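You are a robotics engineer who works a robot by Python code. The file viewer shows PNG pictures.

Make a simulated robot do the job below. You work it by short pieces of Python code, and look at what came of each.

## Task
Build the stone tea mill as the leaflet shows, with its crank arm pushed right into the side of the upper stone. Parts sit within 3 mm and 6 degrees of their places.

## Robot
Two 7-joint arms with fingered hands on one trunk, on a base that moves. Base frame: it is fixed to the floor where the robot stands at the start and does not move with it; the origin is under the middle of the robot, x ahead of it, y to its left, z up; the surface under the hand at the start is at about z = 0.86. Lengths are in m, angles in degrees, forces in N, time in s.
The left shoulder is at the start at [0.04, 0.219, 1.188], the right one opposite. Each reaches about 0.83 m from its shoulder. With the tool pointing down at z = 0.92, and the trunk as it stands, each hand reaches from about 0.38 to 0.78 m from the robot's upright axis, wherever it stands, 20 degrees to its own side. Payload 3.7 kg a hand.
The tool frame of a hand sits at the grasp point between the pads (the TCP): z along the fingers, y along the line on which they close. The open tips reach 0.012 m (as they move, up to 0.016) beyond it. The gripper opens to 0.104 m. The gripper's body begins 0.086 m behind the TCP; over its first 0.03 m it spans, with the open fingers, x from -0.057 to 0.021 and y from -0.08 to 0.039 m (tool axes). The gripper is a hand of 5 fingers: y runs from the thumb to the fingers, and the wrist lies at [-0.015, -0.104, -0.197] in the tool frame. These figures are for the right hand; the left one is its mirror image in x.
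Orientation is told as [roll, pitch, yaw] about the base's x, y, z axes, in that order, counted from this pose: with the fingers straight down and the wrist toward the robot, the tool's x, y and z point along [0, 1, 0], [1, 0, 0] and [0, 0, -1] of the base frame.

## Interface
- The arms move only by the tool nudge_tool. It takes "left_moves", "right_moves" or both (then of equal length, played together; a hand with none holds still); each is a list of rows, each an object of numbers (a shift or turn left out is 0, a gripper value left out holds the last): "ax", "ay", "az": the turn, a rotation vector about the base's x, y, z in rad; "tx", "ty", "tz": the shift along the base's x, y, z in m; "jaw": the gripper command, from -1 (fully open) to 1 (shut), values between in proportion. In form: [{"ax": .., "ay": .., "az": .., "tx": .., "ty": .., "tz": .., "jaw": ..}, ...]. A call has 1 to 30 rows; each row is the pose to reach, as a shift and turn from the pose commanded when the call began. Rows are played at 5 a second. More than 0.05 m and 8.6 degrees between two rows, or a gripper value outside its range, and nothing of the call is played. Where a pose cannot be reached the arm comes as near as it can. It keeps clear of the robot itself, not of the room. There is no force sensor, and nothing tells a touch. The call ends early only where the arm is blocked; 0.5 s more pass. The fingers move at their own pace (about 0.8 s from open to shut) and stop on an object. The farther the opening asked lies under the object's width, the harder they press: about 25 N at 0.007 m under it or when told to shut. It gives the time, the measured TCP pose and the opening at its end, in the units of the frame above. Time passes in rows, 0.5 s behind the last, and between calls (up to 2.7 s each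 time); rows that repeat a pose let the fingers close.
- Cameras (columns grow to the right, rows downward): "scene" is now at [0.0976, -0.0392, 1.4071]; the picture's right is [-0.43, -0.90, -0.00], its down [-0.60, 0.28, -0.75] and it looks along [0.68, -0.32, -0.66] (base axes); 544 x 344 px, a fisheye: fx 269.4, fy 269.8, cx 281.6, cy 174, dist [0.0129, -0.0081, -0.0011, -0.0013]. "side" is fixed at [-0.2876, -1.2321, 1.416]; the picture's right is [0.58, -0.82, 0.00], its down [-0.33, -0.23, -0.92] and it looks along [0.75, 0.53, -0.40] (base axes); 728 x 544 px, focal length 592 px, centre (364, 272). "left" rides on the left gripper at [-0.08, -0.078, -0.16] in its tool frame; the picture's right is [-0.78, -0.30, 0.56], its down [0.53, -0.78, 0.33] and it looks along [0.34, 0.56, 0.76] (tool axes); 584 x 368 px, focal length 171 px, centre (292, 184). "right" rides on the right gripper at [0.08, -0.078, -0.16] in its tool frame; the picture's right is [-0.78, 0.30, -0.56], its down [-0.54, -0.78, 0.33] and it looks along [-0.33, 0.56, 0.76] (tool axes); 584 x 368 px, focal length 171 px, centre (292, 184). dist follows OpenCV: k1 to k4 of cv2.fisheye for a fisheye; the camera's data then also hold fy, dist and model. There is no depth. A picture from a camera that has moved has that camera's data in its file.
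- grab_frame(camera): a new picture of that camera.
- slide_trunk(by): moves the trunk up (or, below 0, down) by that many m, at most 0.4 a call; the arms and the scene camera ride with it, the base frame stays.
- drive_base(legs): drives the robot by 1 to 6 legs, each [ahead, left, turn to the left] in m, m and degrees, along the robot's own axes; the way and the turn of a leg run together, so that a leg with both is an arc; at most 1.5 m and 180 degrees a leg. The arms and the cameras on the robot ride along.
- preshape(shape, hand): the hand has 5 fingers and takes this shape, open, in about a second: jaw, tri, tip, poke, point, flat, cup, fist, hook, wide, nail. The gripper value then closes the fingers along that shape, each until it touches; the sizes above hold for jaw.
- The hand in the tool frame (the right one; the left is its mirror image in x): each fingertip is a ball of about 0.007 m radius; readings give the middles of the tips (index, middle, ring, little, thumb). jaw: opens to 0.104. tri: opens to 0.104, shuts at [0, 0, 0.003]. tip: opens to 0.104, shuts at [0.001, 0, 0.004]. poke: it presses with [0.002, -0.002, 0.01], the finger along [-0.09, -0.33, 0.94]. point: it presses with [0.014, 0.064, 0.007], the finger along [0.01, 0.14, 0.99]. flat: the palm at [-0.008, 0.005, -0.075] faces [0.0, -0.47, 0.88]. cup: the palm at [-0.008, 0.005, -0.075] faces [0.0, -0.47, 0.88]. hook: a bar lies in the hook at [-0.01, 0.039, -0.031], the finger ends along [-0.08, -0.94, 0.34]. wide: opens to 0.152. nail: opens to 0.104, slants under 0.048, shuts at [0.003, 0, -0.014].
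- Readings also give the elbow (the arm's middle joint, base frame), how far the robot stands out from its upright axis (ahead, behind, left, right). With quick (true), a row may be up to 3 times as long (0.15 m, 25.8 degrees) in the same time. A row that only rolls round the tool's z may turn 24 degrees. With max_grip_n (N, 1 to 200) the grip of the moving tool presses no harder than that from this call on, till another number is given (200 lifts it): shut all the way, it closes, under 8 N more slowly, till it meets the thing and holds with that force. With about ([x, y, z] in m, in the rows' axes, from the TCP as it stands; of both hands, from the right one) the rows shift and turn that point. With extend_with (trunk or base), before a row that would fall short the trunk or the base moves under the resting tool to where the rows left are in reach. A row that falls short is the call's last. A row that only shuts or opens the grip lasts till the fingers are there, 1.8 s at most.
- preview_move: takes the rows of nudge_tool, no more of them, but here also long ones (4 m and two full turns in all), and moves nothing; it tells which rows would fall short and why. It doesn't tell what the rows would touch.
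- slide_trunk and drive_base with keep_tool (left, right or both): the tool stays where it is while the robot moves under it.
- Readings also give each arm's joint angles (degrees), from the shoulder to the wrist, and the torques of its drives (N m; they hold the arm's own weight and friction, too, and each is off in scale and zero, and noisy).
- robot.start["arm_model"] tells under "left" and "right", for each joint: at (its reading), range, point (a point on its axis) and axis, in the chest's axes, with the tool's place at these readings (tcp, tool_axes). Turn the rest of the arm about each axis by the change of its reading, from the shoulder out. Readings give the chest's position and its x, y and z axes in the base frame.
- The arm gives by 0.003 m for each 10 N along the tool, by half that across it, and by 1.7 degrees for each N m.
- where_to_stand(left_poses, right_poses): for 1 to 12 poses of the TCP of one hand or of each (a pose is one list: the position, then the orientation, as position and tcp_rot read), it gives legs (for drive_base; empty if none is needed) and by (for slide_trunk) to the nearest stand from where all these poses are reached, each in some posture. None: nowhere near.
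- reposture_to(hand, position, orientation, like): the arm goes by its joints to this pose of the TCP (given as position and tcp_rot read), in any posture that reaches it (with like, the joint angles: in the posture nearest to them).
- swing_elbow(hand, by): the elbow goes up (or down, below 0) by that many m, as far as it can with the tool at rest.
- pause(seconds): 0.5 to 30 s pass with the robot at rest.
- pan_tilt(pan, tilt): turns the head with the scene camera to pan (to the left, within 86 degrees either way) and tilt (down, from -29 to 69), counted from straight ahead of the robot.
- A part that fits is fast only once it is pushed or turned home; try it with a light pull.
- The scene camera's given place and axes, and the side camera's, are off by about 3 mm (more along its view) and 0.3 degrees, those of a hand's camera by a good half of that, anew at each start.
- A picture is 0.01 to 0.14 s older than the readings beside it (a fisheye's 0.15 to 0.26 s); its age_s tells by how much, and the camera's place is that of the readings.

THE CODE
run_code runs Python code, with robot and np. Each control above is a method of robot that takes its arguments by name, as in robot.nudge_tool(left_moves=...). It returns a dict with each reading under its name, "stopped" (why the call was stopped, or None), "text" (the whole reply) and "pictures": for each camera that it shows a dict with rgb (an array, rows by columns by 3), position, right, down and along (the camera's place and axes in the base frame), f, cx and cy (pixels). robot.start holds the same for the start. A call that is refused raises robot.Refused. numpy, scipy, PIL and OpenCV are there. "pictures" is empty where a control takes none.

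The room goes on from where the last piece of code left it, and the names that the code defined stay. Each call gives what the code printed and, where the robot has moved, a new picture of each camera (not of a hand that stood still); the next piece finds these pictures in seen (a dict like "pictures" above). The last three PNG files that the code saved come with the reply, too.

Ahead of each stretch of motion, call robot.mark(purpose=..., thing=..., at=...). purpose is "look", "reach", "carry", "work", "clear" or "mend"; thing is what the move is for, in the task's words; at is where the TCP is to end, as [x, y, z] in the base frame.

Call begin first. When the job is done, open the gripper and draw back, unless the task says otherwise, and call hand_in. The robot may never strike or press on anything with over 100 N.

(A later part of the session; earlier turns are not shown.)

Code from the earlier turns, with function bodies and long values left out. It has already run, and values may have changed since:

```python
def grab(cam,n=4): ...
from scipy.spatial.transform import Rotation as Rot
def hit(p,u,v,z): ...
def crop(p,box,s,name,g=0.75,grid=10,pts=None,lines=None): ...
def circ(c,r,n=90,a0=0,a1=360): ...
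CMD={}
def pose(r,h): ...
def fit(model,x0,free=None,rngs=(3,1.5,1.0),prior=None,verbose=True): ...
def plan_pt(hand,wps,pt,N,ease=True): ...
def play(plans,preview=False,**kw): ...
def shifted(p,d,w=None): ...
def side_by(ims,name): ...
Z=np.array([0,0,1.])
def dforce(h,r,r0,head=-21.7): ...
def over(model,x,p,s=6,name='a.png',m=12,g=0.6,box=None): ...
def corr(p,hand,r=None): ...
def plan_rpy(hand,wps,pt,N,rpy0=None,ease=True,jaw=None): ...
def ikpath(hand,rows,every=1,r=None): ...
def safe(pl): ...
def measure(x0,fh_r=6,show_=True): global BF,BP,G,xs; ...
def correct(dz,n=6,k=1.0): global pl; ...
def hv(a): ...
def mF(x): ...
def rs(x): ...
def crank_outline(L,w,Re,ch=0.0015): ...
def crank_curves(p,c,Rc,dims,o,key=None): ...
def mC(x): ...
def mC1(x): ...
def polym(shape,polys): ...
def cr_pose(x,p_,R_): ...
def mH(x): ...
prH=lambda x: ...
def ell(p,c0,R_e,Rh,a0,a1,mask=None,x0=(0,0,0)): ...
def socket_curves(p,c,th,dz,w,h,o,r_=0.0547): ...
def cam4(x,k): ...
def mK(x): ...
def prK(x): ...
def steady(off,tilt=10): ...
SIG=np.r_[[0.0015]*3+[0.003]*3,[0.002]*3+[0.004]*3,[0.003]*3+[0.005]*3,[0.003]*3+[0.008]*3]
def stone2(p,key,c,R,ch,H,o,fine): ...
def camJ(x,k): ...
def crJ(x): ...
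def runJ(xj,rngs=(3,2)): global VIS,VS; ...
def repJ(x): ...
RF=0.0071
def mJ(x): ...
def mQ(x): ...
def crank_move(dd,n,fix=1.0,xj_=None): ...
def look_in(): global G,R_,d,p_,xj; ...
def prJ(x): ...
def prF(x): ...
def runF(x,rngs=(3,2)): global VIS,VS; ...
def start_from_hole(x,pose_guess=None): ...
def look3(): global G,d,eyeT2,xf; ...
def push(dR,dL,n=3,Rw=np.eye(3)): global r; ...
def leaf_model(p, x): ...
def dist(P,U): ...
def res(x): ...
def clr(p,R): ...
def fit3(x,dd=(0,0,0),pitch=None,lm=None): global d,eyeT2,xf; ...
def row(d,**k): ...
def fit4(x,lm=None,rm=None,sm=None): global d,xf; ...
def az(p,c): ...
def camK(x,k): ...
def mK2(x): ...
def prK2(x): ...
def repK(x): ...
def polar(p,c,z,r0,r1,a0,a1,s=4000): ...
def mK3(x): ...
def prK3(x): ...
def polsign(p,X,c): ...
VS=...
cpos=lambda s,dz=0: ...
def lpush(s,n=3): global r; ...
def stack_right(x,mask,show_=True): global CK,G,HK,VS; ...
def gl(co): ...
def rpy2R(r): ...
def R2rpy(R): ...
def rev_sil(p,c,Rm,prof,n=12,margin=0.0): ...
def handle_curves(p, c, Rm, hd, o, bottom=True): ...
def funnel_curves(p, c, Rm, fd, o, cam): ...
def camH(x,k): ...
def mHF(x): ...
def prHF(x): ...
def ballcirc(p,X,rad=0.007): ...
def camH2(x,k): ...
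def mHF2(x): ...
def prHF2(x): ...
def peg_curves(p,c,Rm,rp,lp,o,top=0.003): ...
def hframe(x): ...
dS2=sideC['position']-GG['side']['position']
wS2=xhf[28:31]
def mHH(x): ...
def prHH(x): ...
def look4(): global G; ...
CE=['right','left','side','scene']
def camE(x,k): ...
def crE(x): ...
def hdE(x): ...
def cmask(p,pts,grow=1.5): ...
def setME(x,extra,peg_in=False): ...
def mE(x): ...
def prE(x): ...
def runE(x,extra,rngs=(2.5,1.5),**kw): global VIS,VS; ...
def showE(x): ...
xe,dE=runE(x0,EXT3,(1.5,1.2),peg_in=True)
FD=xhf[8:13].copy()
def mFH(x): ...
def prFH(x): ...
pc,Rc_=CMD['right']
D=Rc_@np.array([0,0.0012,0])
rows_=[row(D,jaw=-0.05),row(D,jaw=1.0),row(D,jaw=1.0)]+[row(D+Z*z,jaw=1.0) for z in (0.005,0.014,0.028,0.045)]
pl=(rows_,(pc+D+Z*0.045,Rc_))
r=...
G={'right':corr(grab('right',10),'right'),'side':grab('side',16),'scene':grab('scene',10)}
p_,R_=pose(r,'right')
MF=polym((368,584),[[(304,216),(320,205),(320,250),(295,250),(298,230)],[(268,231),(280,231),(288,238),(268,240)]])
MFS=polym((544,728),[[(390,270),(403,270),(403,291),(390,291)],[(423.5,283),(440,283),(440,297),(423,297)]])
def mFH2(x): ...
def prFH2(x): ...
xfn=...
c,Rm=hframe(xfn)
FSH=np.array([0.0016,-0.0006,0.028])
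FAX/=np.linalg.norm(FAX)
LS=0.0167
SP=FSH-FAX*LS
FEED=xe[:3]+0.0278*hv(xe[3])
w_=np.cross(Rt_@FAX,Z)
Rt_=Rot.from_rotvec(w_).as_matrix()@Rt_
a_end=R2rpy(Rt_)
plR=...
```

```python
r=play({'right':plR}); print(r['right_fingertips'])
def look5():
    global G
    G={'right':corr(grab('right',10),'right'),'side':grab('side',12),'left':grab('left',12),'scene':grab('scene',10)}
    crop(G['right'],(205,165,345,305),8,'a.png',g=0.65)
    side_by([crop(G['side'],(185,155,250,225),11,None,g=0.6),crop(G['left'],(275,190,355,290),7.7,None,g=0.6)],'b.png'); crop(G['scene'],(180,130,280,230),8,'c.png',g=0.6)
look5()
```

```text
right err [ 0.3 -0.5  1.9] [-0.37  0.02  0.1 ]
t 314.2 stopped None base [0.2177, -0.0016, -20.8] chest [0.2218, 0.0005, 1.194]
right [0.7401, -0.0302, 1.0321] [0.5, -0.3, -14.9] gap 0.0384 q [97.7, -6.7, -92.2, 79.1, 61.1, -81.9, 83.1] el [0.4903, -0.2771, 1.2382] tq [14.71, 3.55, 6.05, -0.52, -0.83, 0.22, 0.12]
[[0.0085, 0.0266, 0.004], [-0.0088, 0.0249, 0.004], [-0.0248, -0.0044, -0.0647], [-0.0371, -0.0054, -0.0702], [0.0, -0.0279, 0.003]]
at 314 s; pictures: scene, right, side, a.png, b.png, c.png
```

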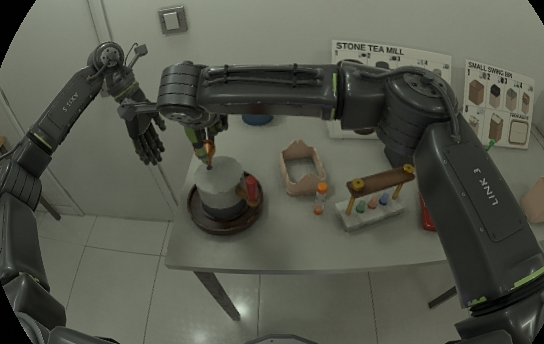

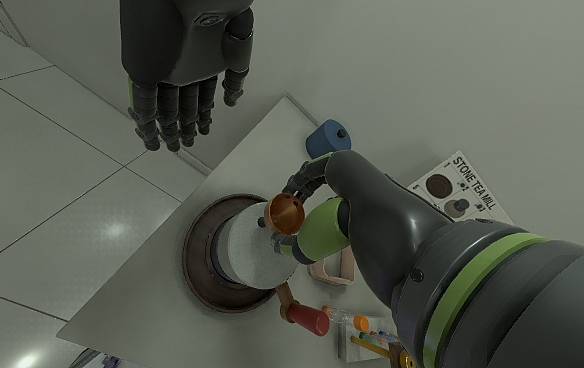

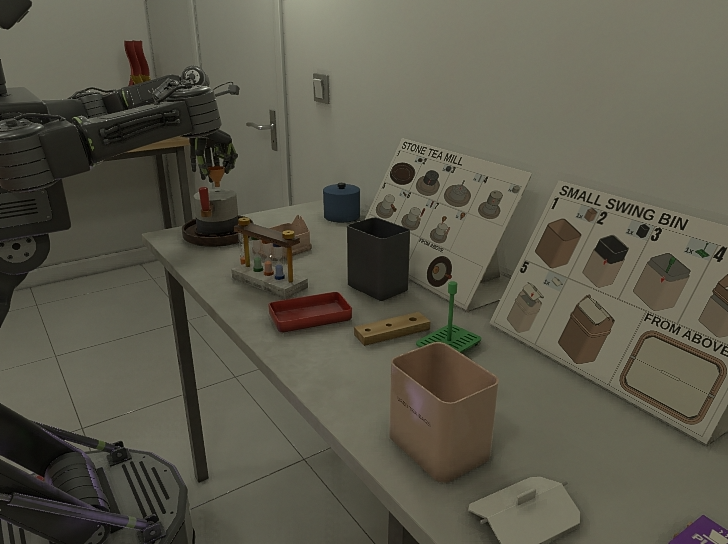

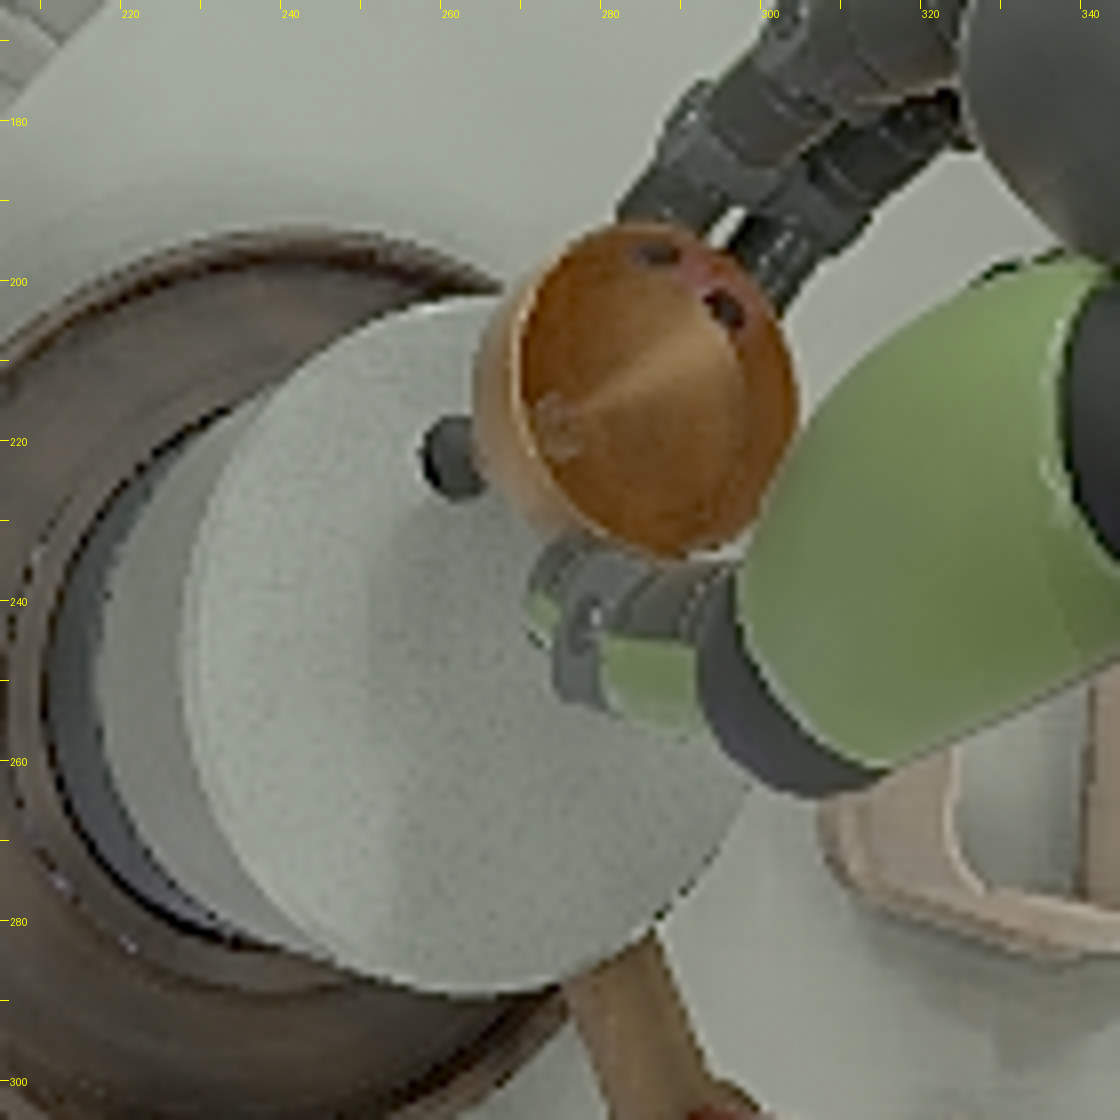

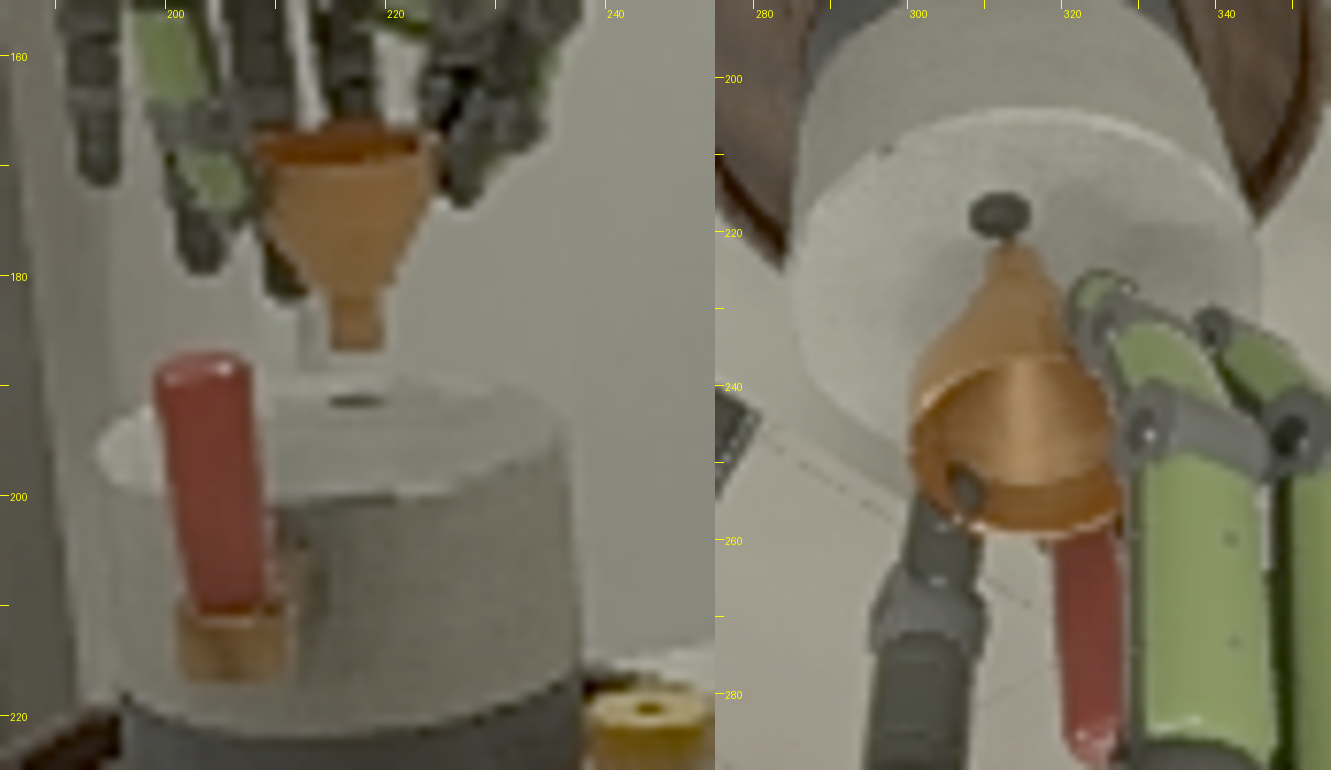

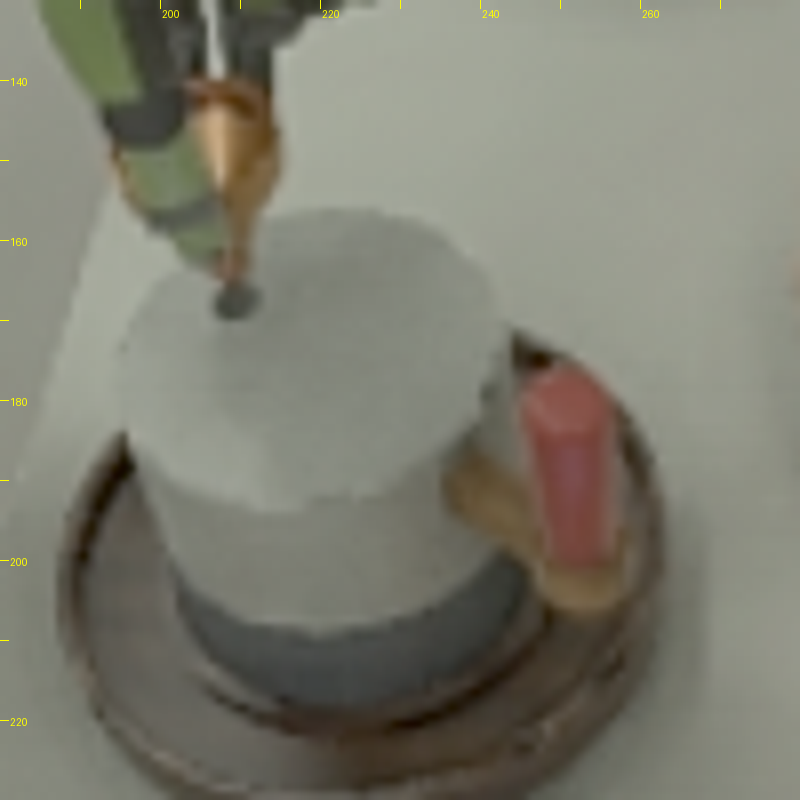

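```python
def camF(x,k): return shifted(G[CE[k]],x[11+6*k:14+6*k],x[14+6*k:17+6*k])
def fuF(x): return x[4:7],Rot.from_rotvec([x[7],x[8],0]).as_matrix()
MFm={}
def setMF(x,extra):
    for k,cam in enumerate(CE):
        p=camF(x,k); c,Rm=fuF(x); ex=polym(p['rgb'].shape[:2],extra.get(cam,[]))
        fm=cmask(p,np.r_[circ([0,0,FD[0]],FD[1],24),circ([0,0,FD[0]-FD[2]],FD[1],24),circ([0,0,0],0.0105,20)]@Rm.T+c,1)
        pm=cmask(p,np.r_[circ([0,0,0],0.0063,20),circ([0,0,-max(0.001,min(LS,c[2]-x[2]))],0.0063,20)]@Rm.T+c,1)
        hm=cmask(p,np.r_[circ(xe[10:13]-Z*0.013,0.0126,20),circ(xe[10:13]+Z*0.057,0.011,20)],1.5)|cmask(p,np.array([[xx,s1*0.007,s2*0.007] for xx in (0,0.042) for s1 in(-1,1) for s2 in(-1,1)])@crE(xe)[1].T+xe[4:7],1)
        MFm[cam]=dict(stone=ex|fm|pm|hm,fun=ex,peg=ex|cmask(p,np.r_[circ([0,0,FD[0]-FD[2]],FD[1],24),circ([0,0,0],0.0105,20)]@Rm.T+c,0))
USESP=True; HELDF=True
def mFn(x):
    out=[]; c,Rm=fuF(x); fd=[FD[0],FD[1],FD[2],x[9],x[10]]
    for k,cam in enumerate(CE):
        p=camF(x,k); M=MFm[cam]
        out+=stone2(p,'f'+cam,x[:3],0.0546,0.002,0.0572,dict(thr=2,mask=M['stone']),False)
        out.append((p,circ(x[:3]+0.0278*hv(x[3]),RF,24,0,345),dict(thr=5,mask=M['stone'])))
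        fc=funnel_curves(p,c,Rm,fd,dict(thr=2,mask=M['fun']),cam); out+=fc if cam=='right' else fc[:4]
        if USESP and cam!='right': out+=peg_curves(p,c,Rm,0.0062,LS,dict(thr=2,mask=M['peg']),0.004)
    return out
def prFn(x):
    c,Rm=fuF(x); cm=camF(x,0); out=[x[11:35]/SIG*0.7,[(x[9]-0.0122)/0.001,(x[10]-0.005)/0.0005]]
    if HELDF: out+=[((c-cm['position'])-(p_+R_@FSH-G['right']['position']))/0.0015*0.7,(Rm[:,2]-R_@FAX)[:2]/0.025]
    return np.concatenate(out)
def runFn(x,extra,rngs=(2,1.5)):
    global VS
    for rg in (rngs,(1.2,1.0)):
        VS={}; setMF(x,extra); x=fit(mFn,x,None,rngs=rg,prior=prFn,verbose=False)
    c,Rm=fuF(x); fh=x[:3]+0.0278*hv(x[3]); dF=c-Rm[:,2]*LS-fh
    print('stone',x[:4].round(4),'tip-hole mm',(dF*1000).round(1),'collar-hole',((c-fh)*1000).round(1),'tilt',np.degrees(x[7:9]).round(1),x[9:11].round(4),'\ncam',x[11:35].round(4)); return x,dF
def showF(x):
    side_by([over(mFn,x,G['right'],9,None,m=4),over(mFn,x,G['left'],11,None,m=4)],'a.png'); side_by([over(mFn,x,G['side'],15,None,m=4),over(mFn,x,G['scene'],12,None,m=4)],'b.png')
p_,R_=pose(r,'right')
x0=np.r_[xe[:4],p_+R_@FSH,np.cross(Z,R_@FAX)[:2],0.0122,0.005,np.zeros(24)]; x0[23:29]=xe[27:33]
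fh0=x0[:3]+0.0278*hv(x0[3])
for k,cam,uv in ((0,'right',(262.3,222.2)),(1,'left',(312,217.8)),(3,'scene',(209.4,167.5))):
    dl=hit(G[cam],*uv,x0[2])-fh0; x0[11+6*k:14+6*k]=-dl; print(cam,dl.round(4))
x0[4:7]+=x0[11:14]
EXF={'right':[[(304,216),(340,190),(345,270),(300,268),(268,256),(268,233),(280,231),(288,236),(298,232)]],
     'left':[[(319,223),(332,223),(365,230),(365,300),(325,300),(325,240),(319,234)],[(297,256),(303,249),(311,249),(311,300),(292,300)]],
     'side':[[(185,150),(209.5,150),(209.5,176),(214,183),(185,186)],[(223,150),(240,150),(240,177),(223,177)]],
     'scene':[[(185,125),(204,125),(204,145),(208,150),(208.5,164),(200,164),(185,152)]]}
xF,dF=runFn(x0,EXF); showF(xF)
```

```text
right [0.0007 0.0008 0.    ]
left [0.0027 0.0049 0.    ]
scene [ 0.0078 -0.0001  0.    ]
stone [ 0.7181 -0.0425  0.9759 34.5582] tip-hole mm [ 0.2 -1.6 13.1] collar-hole [ 0.  -1.5 29.8] tilt [-0.5 -0.7] [0.0122 0.005 ] 
cam [ 0.0002  0.0002  0.     -0.0033  0.0019 -0.0006 -0.0019 -0.0019  0.0023 -0.0068 -0.0004 -0.0001  0.0086  0.004  -0.0014 -0.0013  0.0019  0.
 -0.0004 -0.0002 -0.0014 -0.0032  0.0032  0.0058]
at 314 s; pictures: a.png, b.png
```

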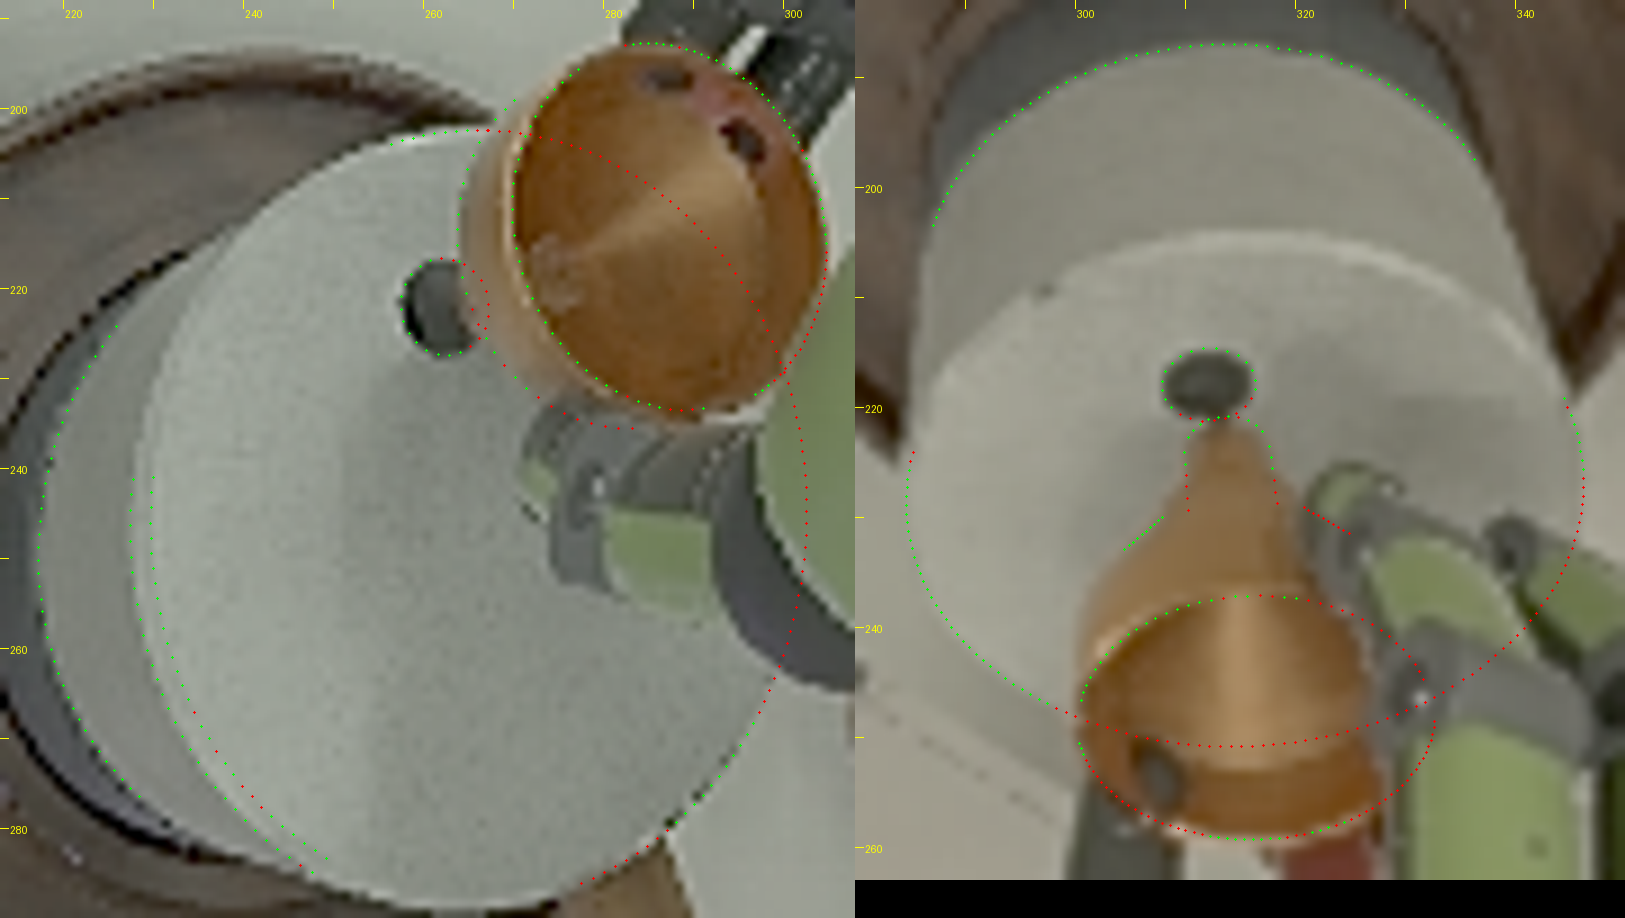

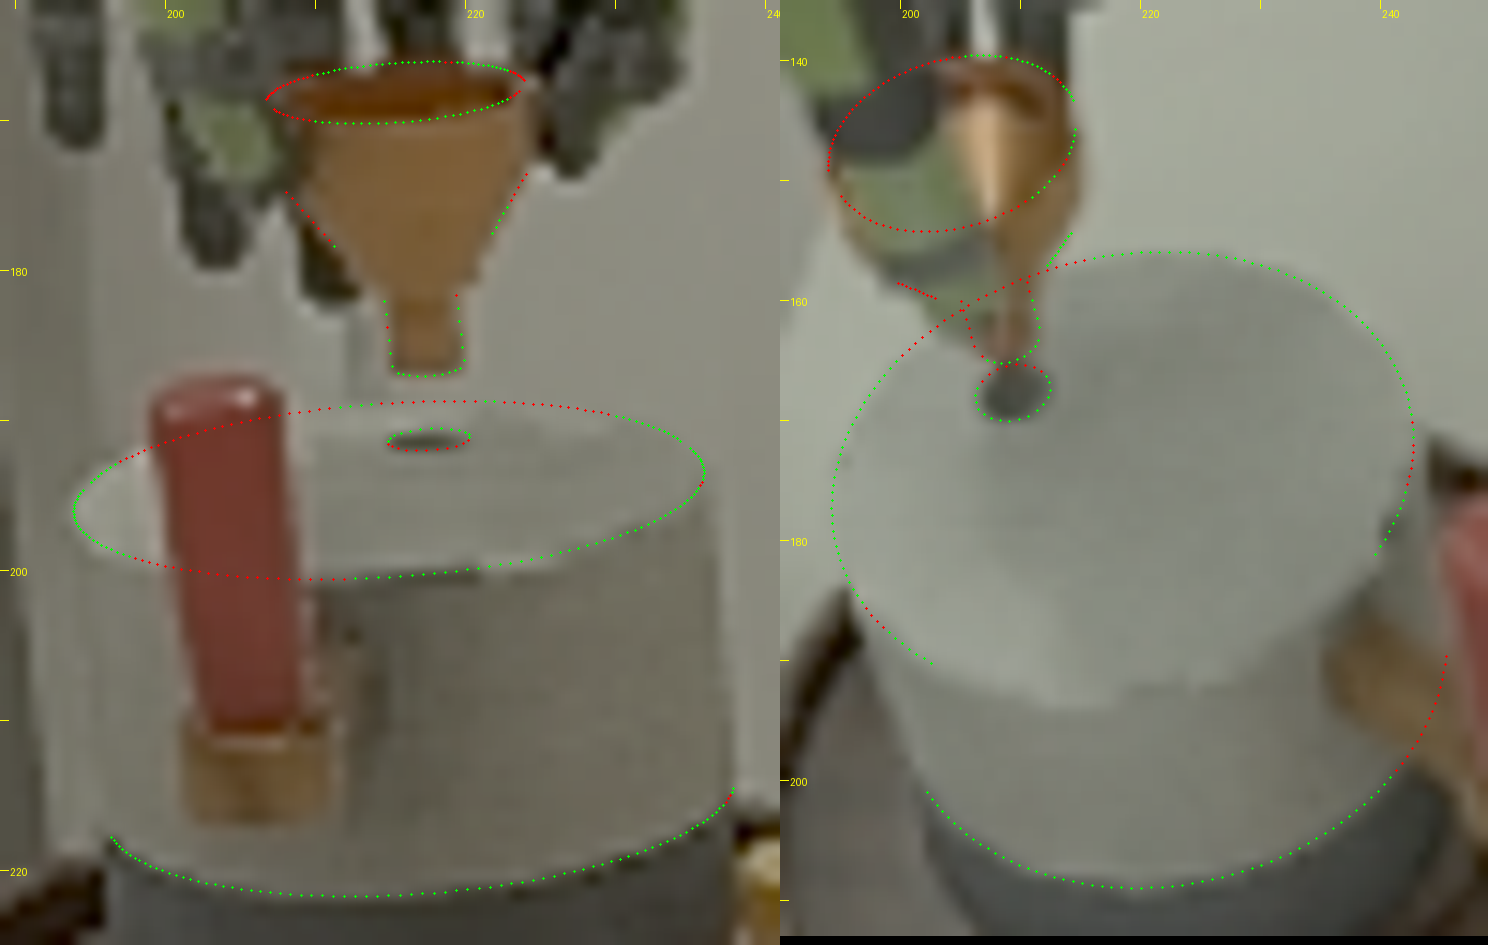

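```python
r_hov=r; pc,Rc_=CMD['right']; tp=pc+Rc_@SP
Rw=Rot.from_rotvec(-0.7*np.r_[xF[7:9],0]).as_matrix(); D=np.array([-0.0002,0.0015,-0.0165])
pl=plan_pt('right',[(tp+D*[1,1,0.45],Rw@Rc_,1),(tp+D,Rw@Rc_,1.3)],SP,5)
if safe({'right':pl}): r=play({'right':pl})
print(r['right_fingertips'],dforce('right',r,r_hov))
look5()
```

```text
right max step 0.005 0.3
every row is in reach | mismatch 0.0011
right err [-0.4  1.  -0.2] [-0.12 -0.13  0.1 ]
t 315.5 stopped None base [0.2177, -0.0016, -20.8] chest [0.2219, 0.0004, 1.194]
right [0.7396, -0.0275, 1.0135] [1.0, 0.2, -14.9] gap 0.0383 q [95.7, -6.9, -93.1, 79.0, 59.6, -80.8, 84.1] el [0.4894, -0.2753, 1.2247] tq [14.63, 2.28, 5.99, -0.28, -0.71, 0.05, 0.14]
[[0.0085, 0.0266, 0.004], [-0.0088, 0.0249, 0.004], [-0.0248, -0.0044, -0.0647], [-0.0371, -0.0054, -0.0702], [0.0, -0.0279, 0.003]] (array([ 1.3,  0.6, -0.3]), array([-0.06, -0.88, -0.13, -0.19, -0.05, -0.04, -0.  ]))
at 315 s; pictures: scene, right, side, a.png, b.png, c.png
```

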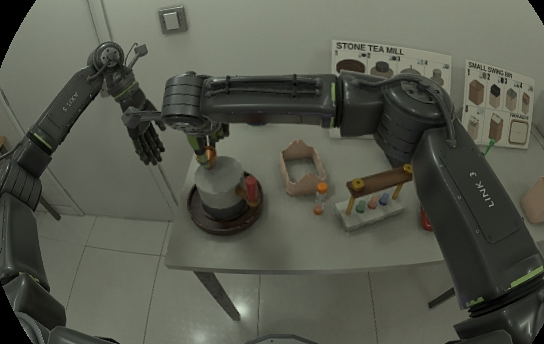

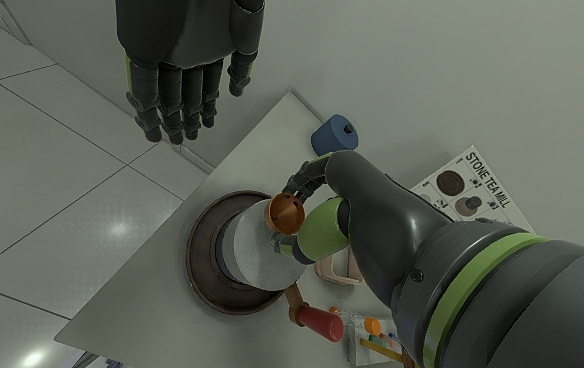

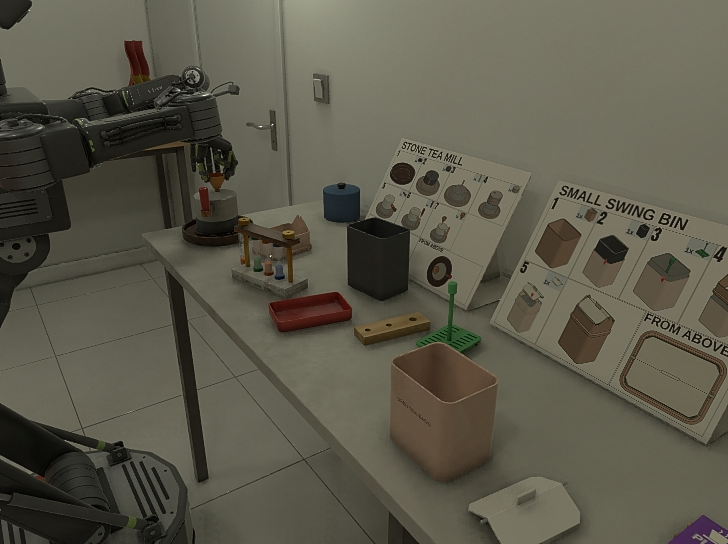

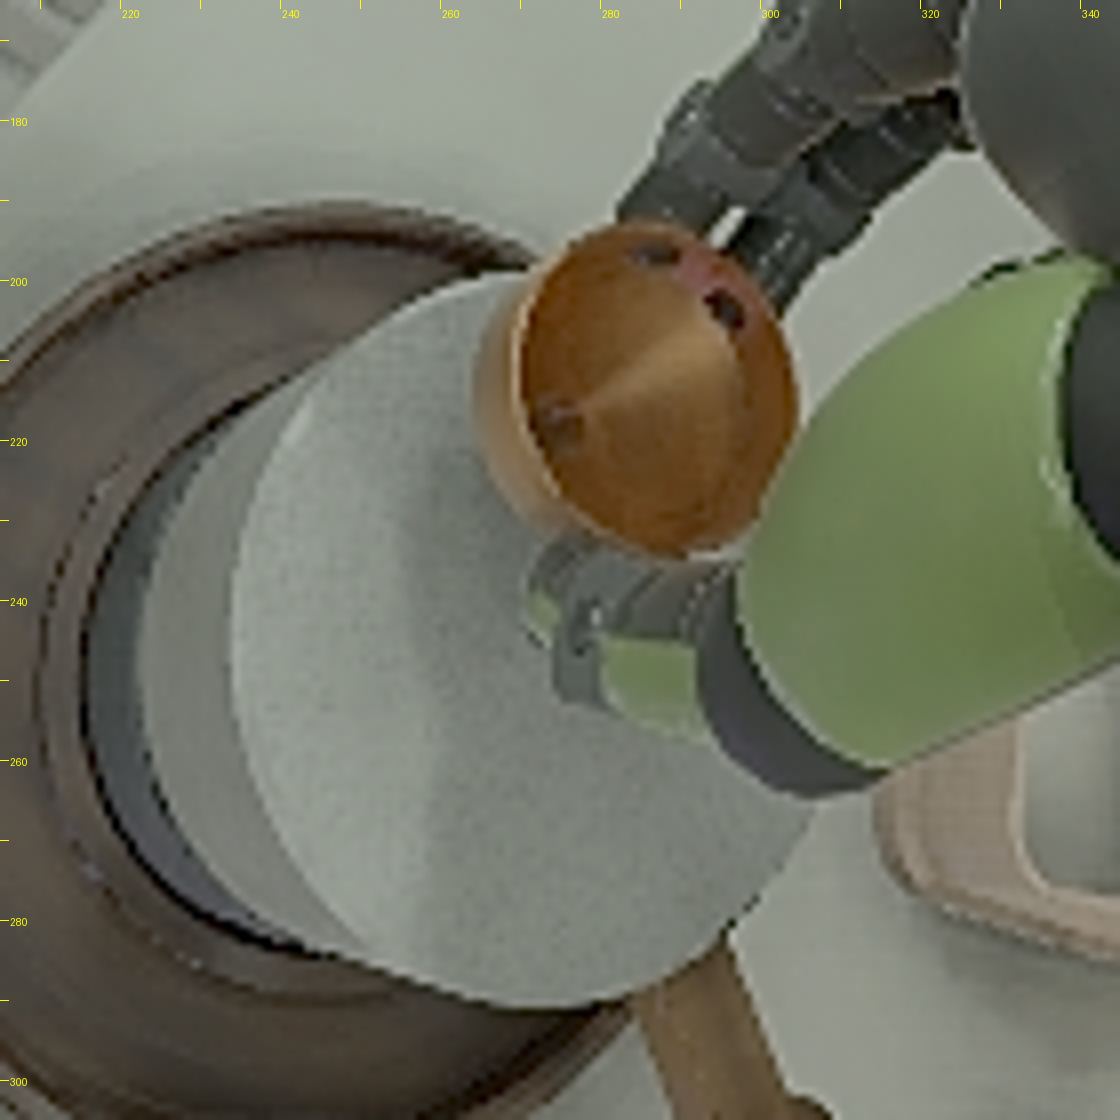

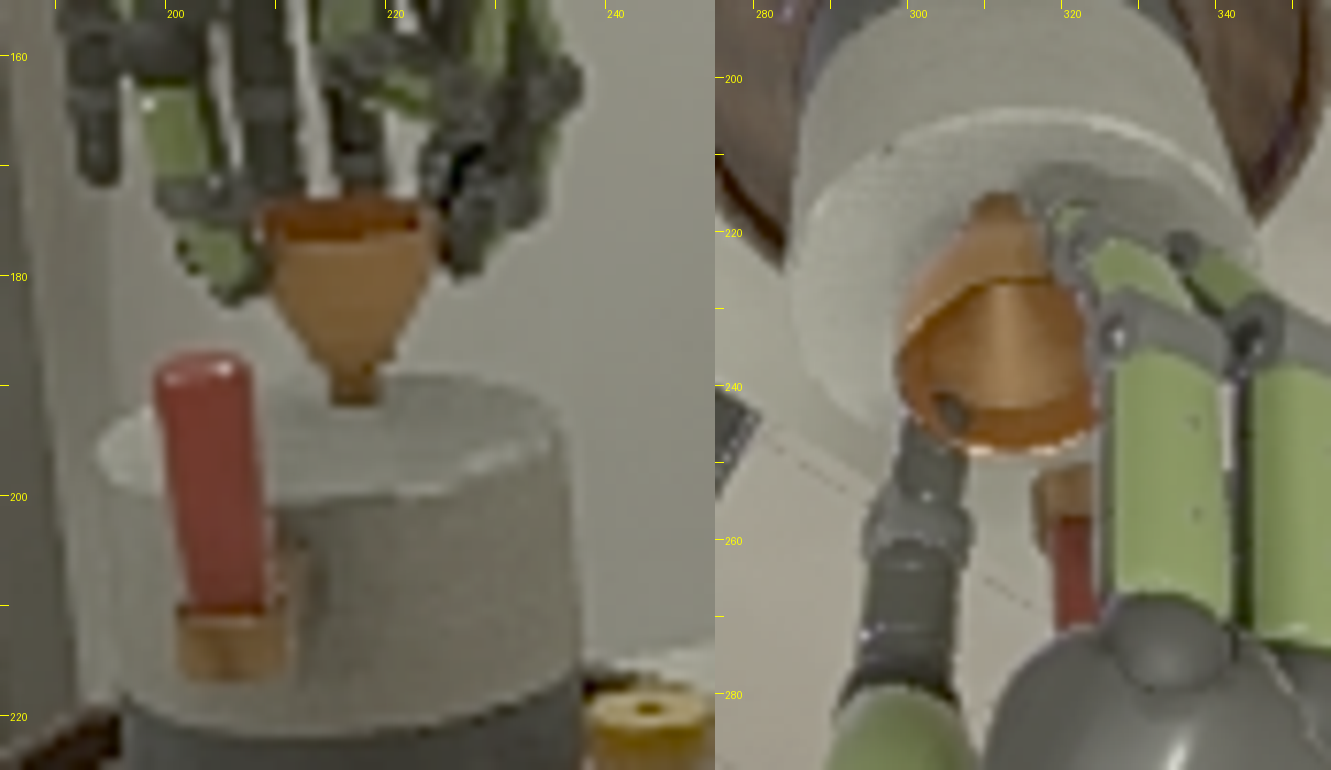

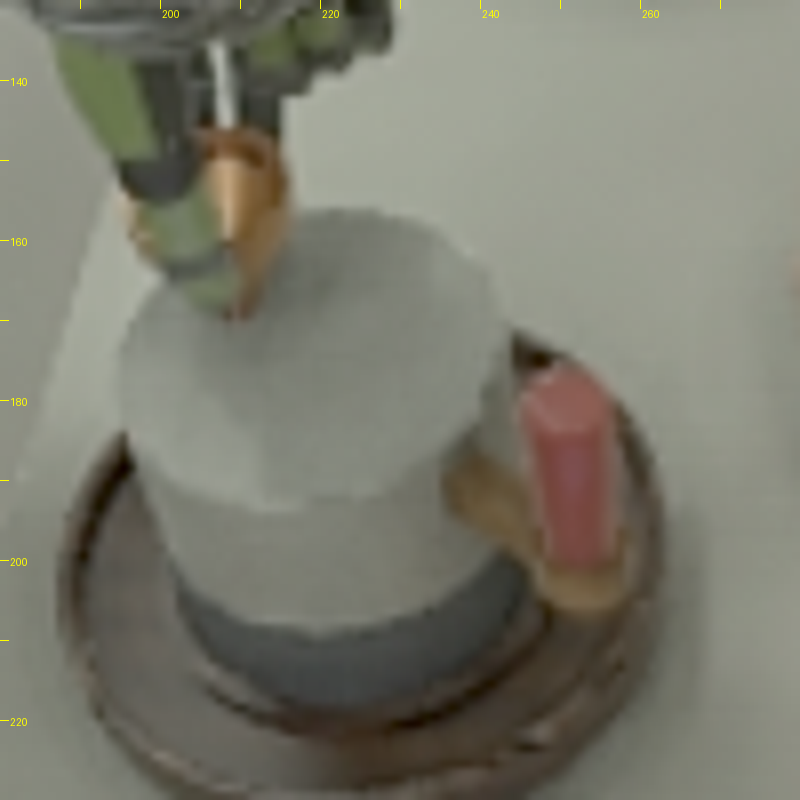

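```python
pc,Rc_=CMD['right']; D=np.array([0,0,-0.0128])
robot.mark(purpose='work',thing='seat the funnel in the feed hole',at=[float(v) for v in pc+D])
pl=plan_pt('right',[(pc+D,None,1)],np.zeros(3),5)
if safe({'right':pl}): r=play({'right':pl})
print(r['right_fingertips'],dforce('right',r,r_hov))
look5()
```

```text
right max step 0.004 0.0
every row is in reach | mismatch 0.0011
right err [-0.4 -1.3 -0.4] [-0.09 -0.03 -0.1 ]
t 316.9 stopped None base [0.2177, -0.0016, -20.8] chest [0.2218, 0.0003, 1.1927]
right [0.7396, -0.0298, 1.0005] [1.0, 0.3, -15.1] gap 0.0383 q [93.5, -6.7, -92.8, 79.3, 57.3, -81.1, 84.2] el [0.4896, -0.2769, 1.2113] tq [15.05, 2.38, 5.47, 0.12, -0.14, 0.13, 0.02]
[[0.0095, 0.0278, 0.0037], [-0.0088, 0.0249, 0.004], [-0.0248, -0.0044, -0.0647], [-0.0371, -0.0054, -0.0702], [-0.0005, -0.0268, 0.0024]] (array([1.9, 0.3, 1. ]), array([ 1.22, -0.14, -0.32, -0.28,  0.14,  0.01, -0.1 ]))
at 317 s; pictures: scene, right, side, a.png, b.png, c.png
```

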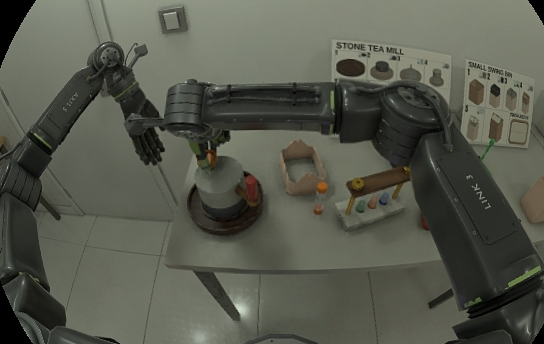

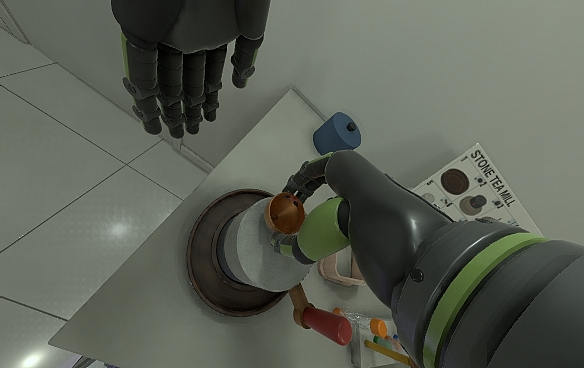

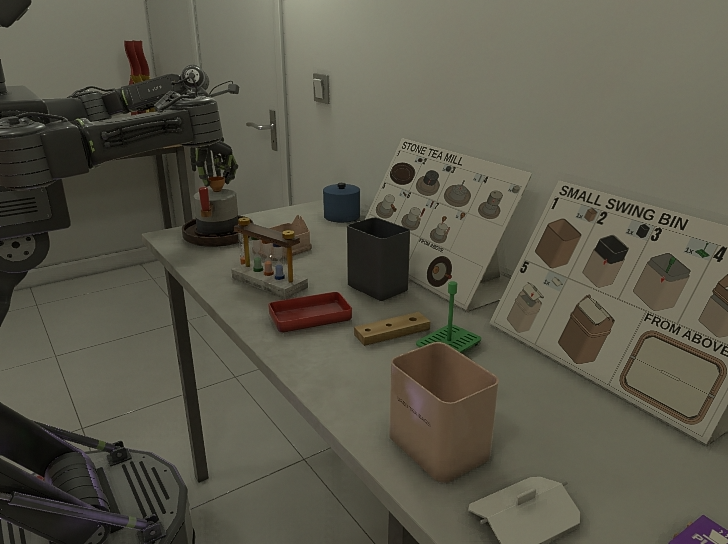

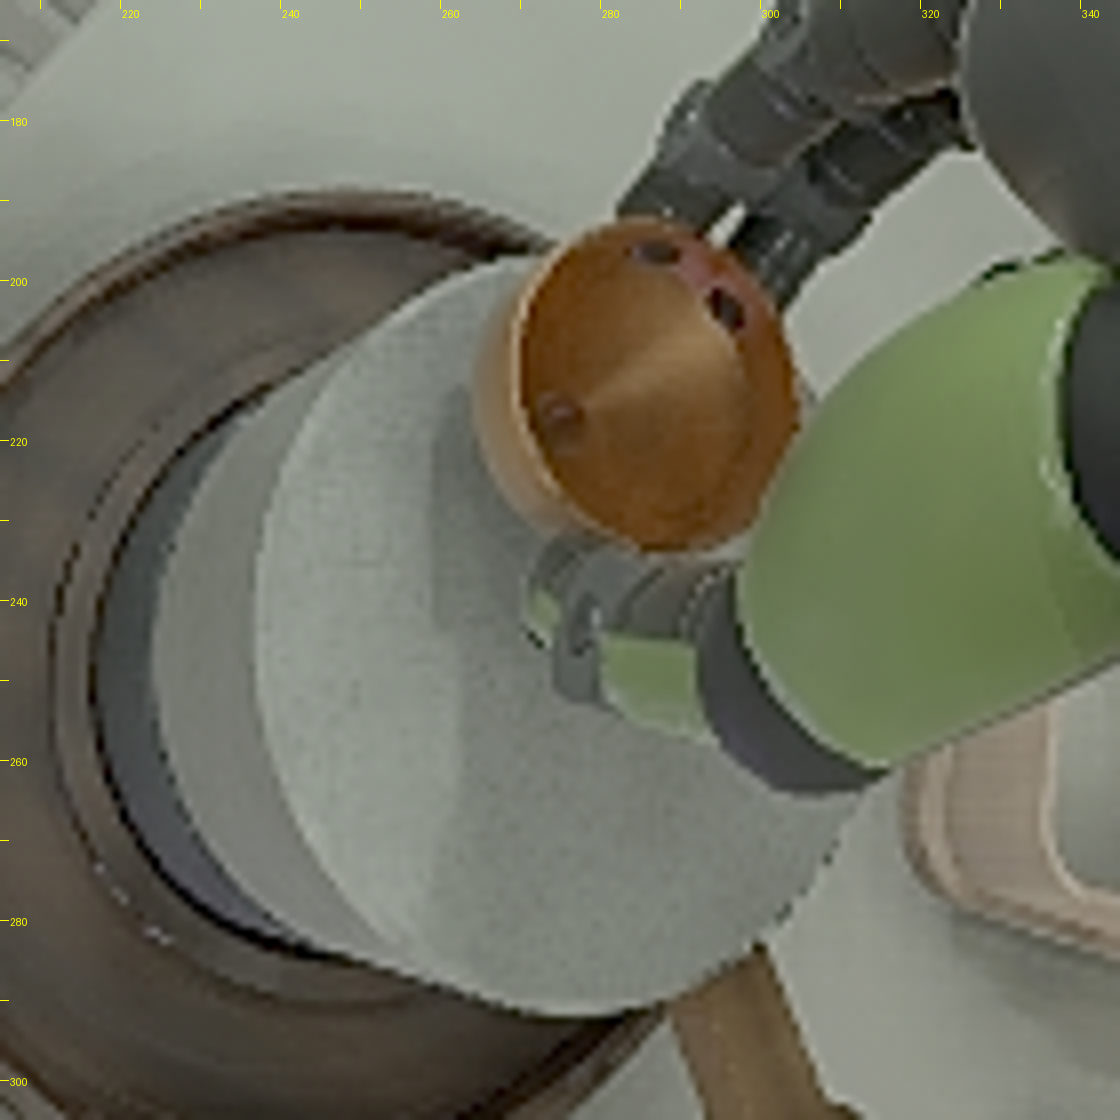

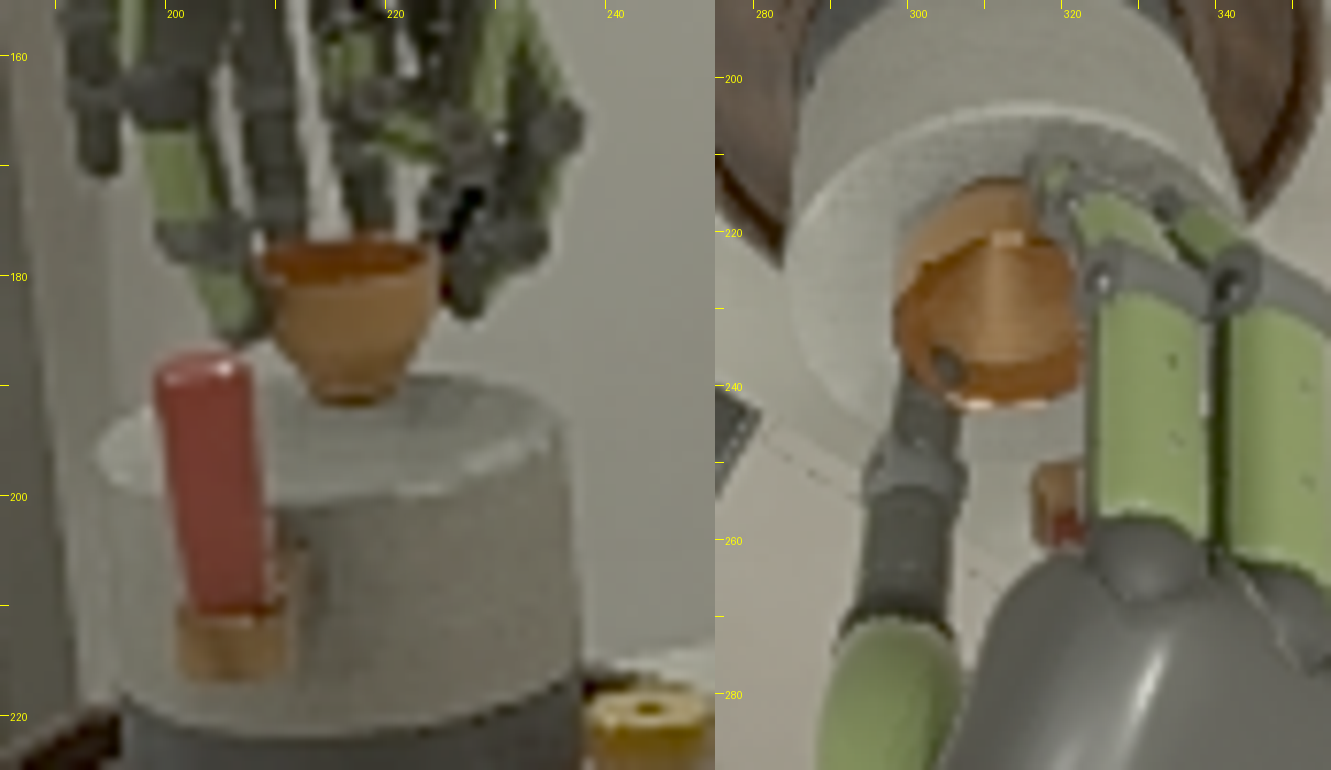

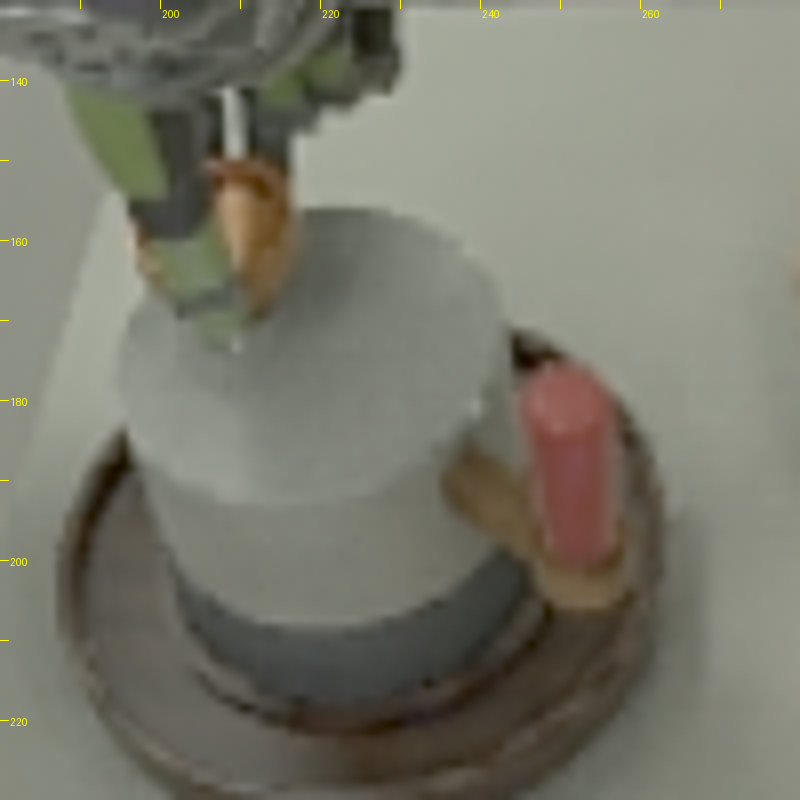

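```python
pc,Rc_=CMD['right']
plR=plan_rpy('right',[(pc+Z*0.035,None,0.055),([0.715,-0.075,1.085],[0.5,0,-20],0.07),([0.63,-0.20,1.11],[0,0,-35],0.15)],np.zeros(3),11)
rows_=[{'jaw':-0.2}]+[dict(q,jaw=float(np.interp(i,[3,9],[-0.2,-1.0]))) for i,q in enumerate(plR[0])]
plR=(rows_,plR[1]); ikpath('right',rows_[1:],1)
pL0=CMD['left'][0]; plL=plan_pt('left',[(pL0+0.08*hv(95)+0.04*Z,None,1)],np.zeros(3),9)
z6=dict(tx=0.0,ty=0.0,tz=0.0,ax=0.0,ay=0.0,az=0.0); plL=([dict(z6) for i in range(3)]+plL[0],plL[1]); ikpath('left',plL[0],4)
PL={'right':plR,'left':plL}; ok_=safe(PL); print(ok_)
```

```text
right N 11 max step 0.033 3.2
0 [ 0.74  -0.028  1.009] [  1.   0. -15.] [ 94.  -7. -92.  78.  58. -81.  83.] 0.0 el [ 0.489 -0.274  1.215] cam [0.686 0.066 1.171]
1 [ 0.74  -0.028  1.025] [  1.   0. -15.] [ 95.  -7. -91.  78.  59. -82.  82.] 0.0 el [ 0.489 -0.274  1.223] cam [0.686 0.066 1.187]
2 [ 0.739 -0.031  1.045] [  1.   0. -15.] [ 97.  -6. -89.  78.  61. -84.  81.] 0.0 el [ 0.487 -0.276  1.233] cam [0.685 0.064 1.207]
3 [ 0.728 -0.051  1.069] [  1.   0. -17.] [ 99.  -3. -87.  82.  63. -87.  82.] 0.0 el [ 0.481 -0.293  1.247] cam [0.677 0.046 1.231]
4 [ 0.714 -0.076  1.085] [  0.   0. -20.] [101.   1. -86.  87.  64. -91.  84.] 0.0 el [ 0.474 -0.314  1.256] cam [0.668 0.025 1.246]
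5 [ 0.701 -0.098  1.093] [  0.   0. -23.] [102.   5. -85.  91.  65. -93.  87.] 0.0 el [ 0.466 -0.333  1.26 ] cam [0.659 0.005 1.254]
6 [ 0.686 -0.121  1.1  ] [  0.   0. -25.] [103.   9. -85.  96.  66. -96.  89.] 0.0 el [ 0.456 -0.353  1.265] cam [ 0.649 -0.016  1.26 ]
7 [ 0.669 -0.146  1.105] [  0.   0. -28.] [103.  13. -84. 100.  67. -98.  92.] 0.0 el [ 0.444 -0.373  1.269] cam [ 0.638 -0.039  1.265]
8 [ 0.651 -0.172  1.109] [  0.   0. -31.] [ 104.   17.  -84.  105.   68. -101.   94.] 0.0 el [ 0.431 -0.394  1.269] cam [ 0.626 -0.063  1.269]
9 [ 0.637 -0.19   1.11 ] [  0.   0. -34.] [ 104.   21.  -84.  109.   69. -103.   96.] 0.0 el [ 0.419 -0.409  1.27 ] cam [ 0.617 -0.08   1.27 ]
10 [ 0.63 -0.2   1.11] [  0.   0. -35.] [ 104.   22.  -83.  110.   70. -103.   97.] 0.0 el [ 0.413 -0.416  1.269] cam [ 0.612 -0.09   1.27 ]
left max step 0.012 0.0
0 [0.792 0.024 1.048] [-2. 58. 58.] [ 81.  48. -66.  76. -80.  98. -70.] 0.0 el [0.623 0.32  1.166] cam [0.907 0.066 1.2  ]
4 [0.791 0.038 1.055] [-2. 58. 58.] [ 82.  50. -66.  76. -80.  99. -71.] 0.0 el [0.619 0.329 1.169] cam [0.906 0.08  1.207]
8 [0.787 0.081 1.077] [-2. 58. 58.] [ 83.  55. -65.  77. -78. 103. -74.] 0.0 el [0.606 0.355 1.178] cam [0.902 0.123 1.229]
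11 [0.785 0.103 1.088] [-2. 58. 58.] [ 84.  57. -64.  77. -77. 105. -75.] 0.0 el [0.599 0.366 1.182] cam [0.9   0.145 1.24 ]
every row is in reach | mismatch 0.0013
True
at 317 s; pictures: scene, side
```

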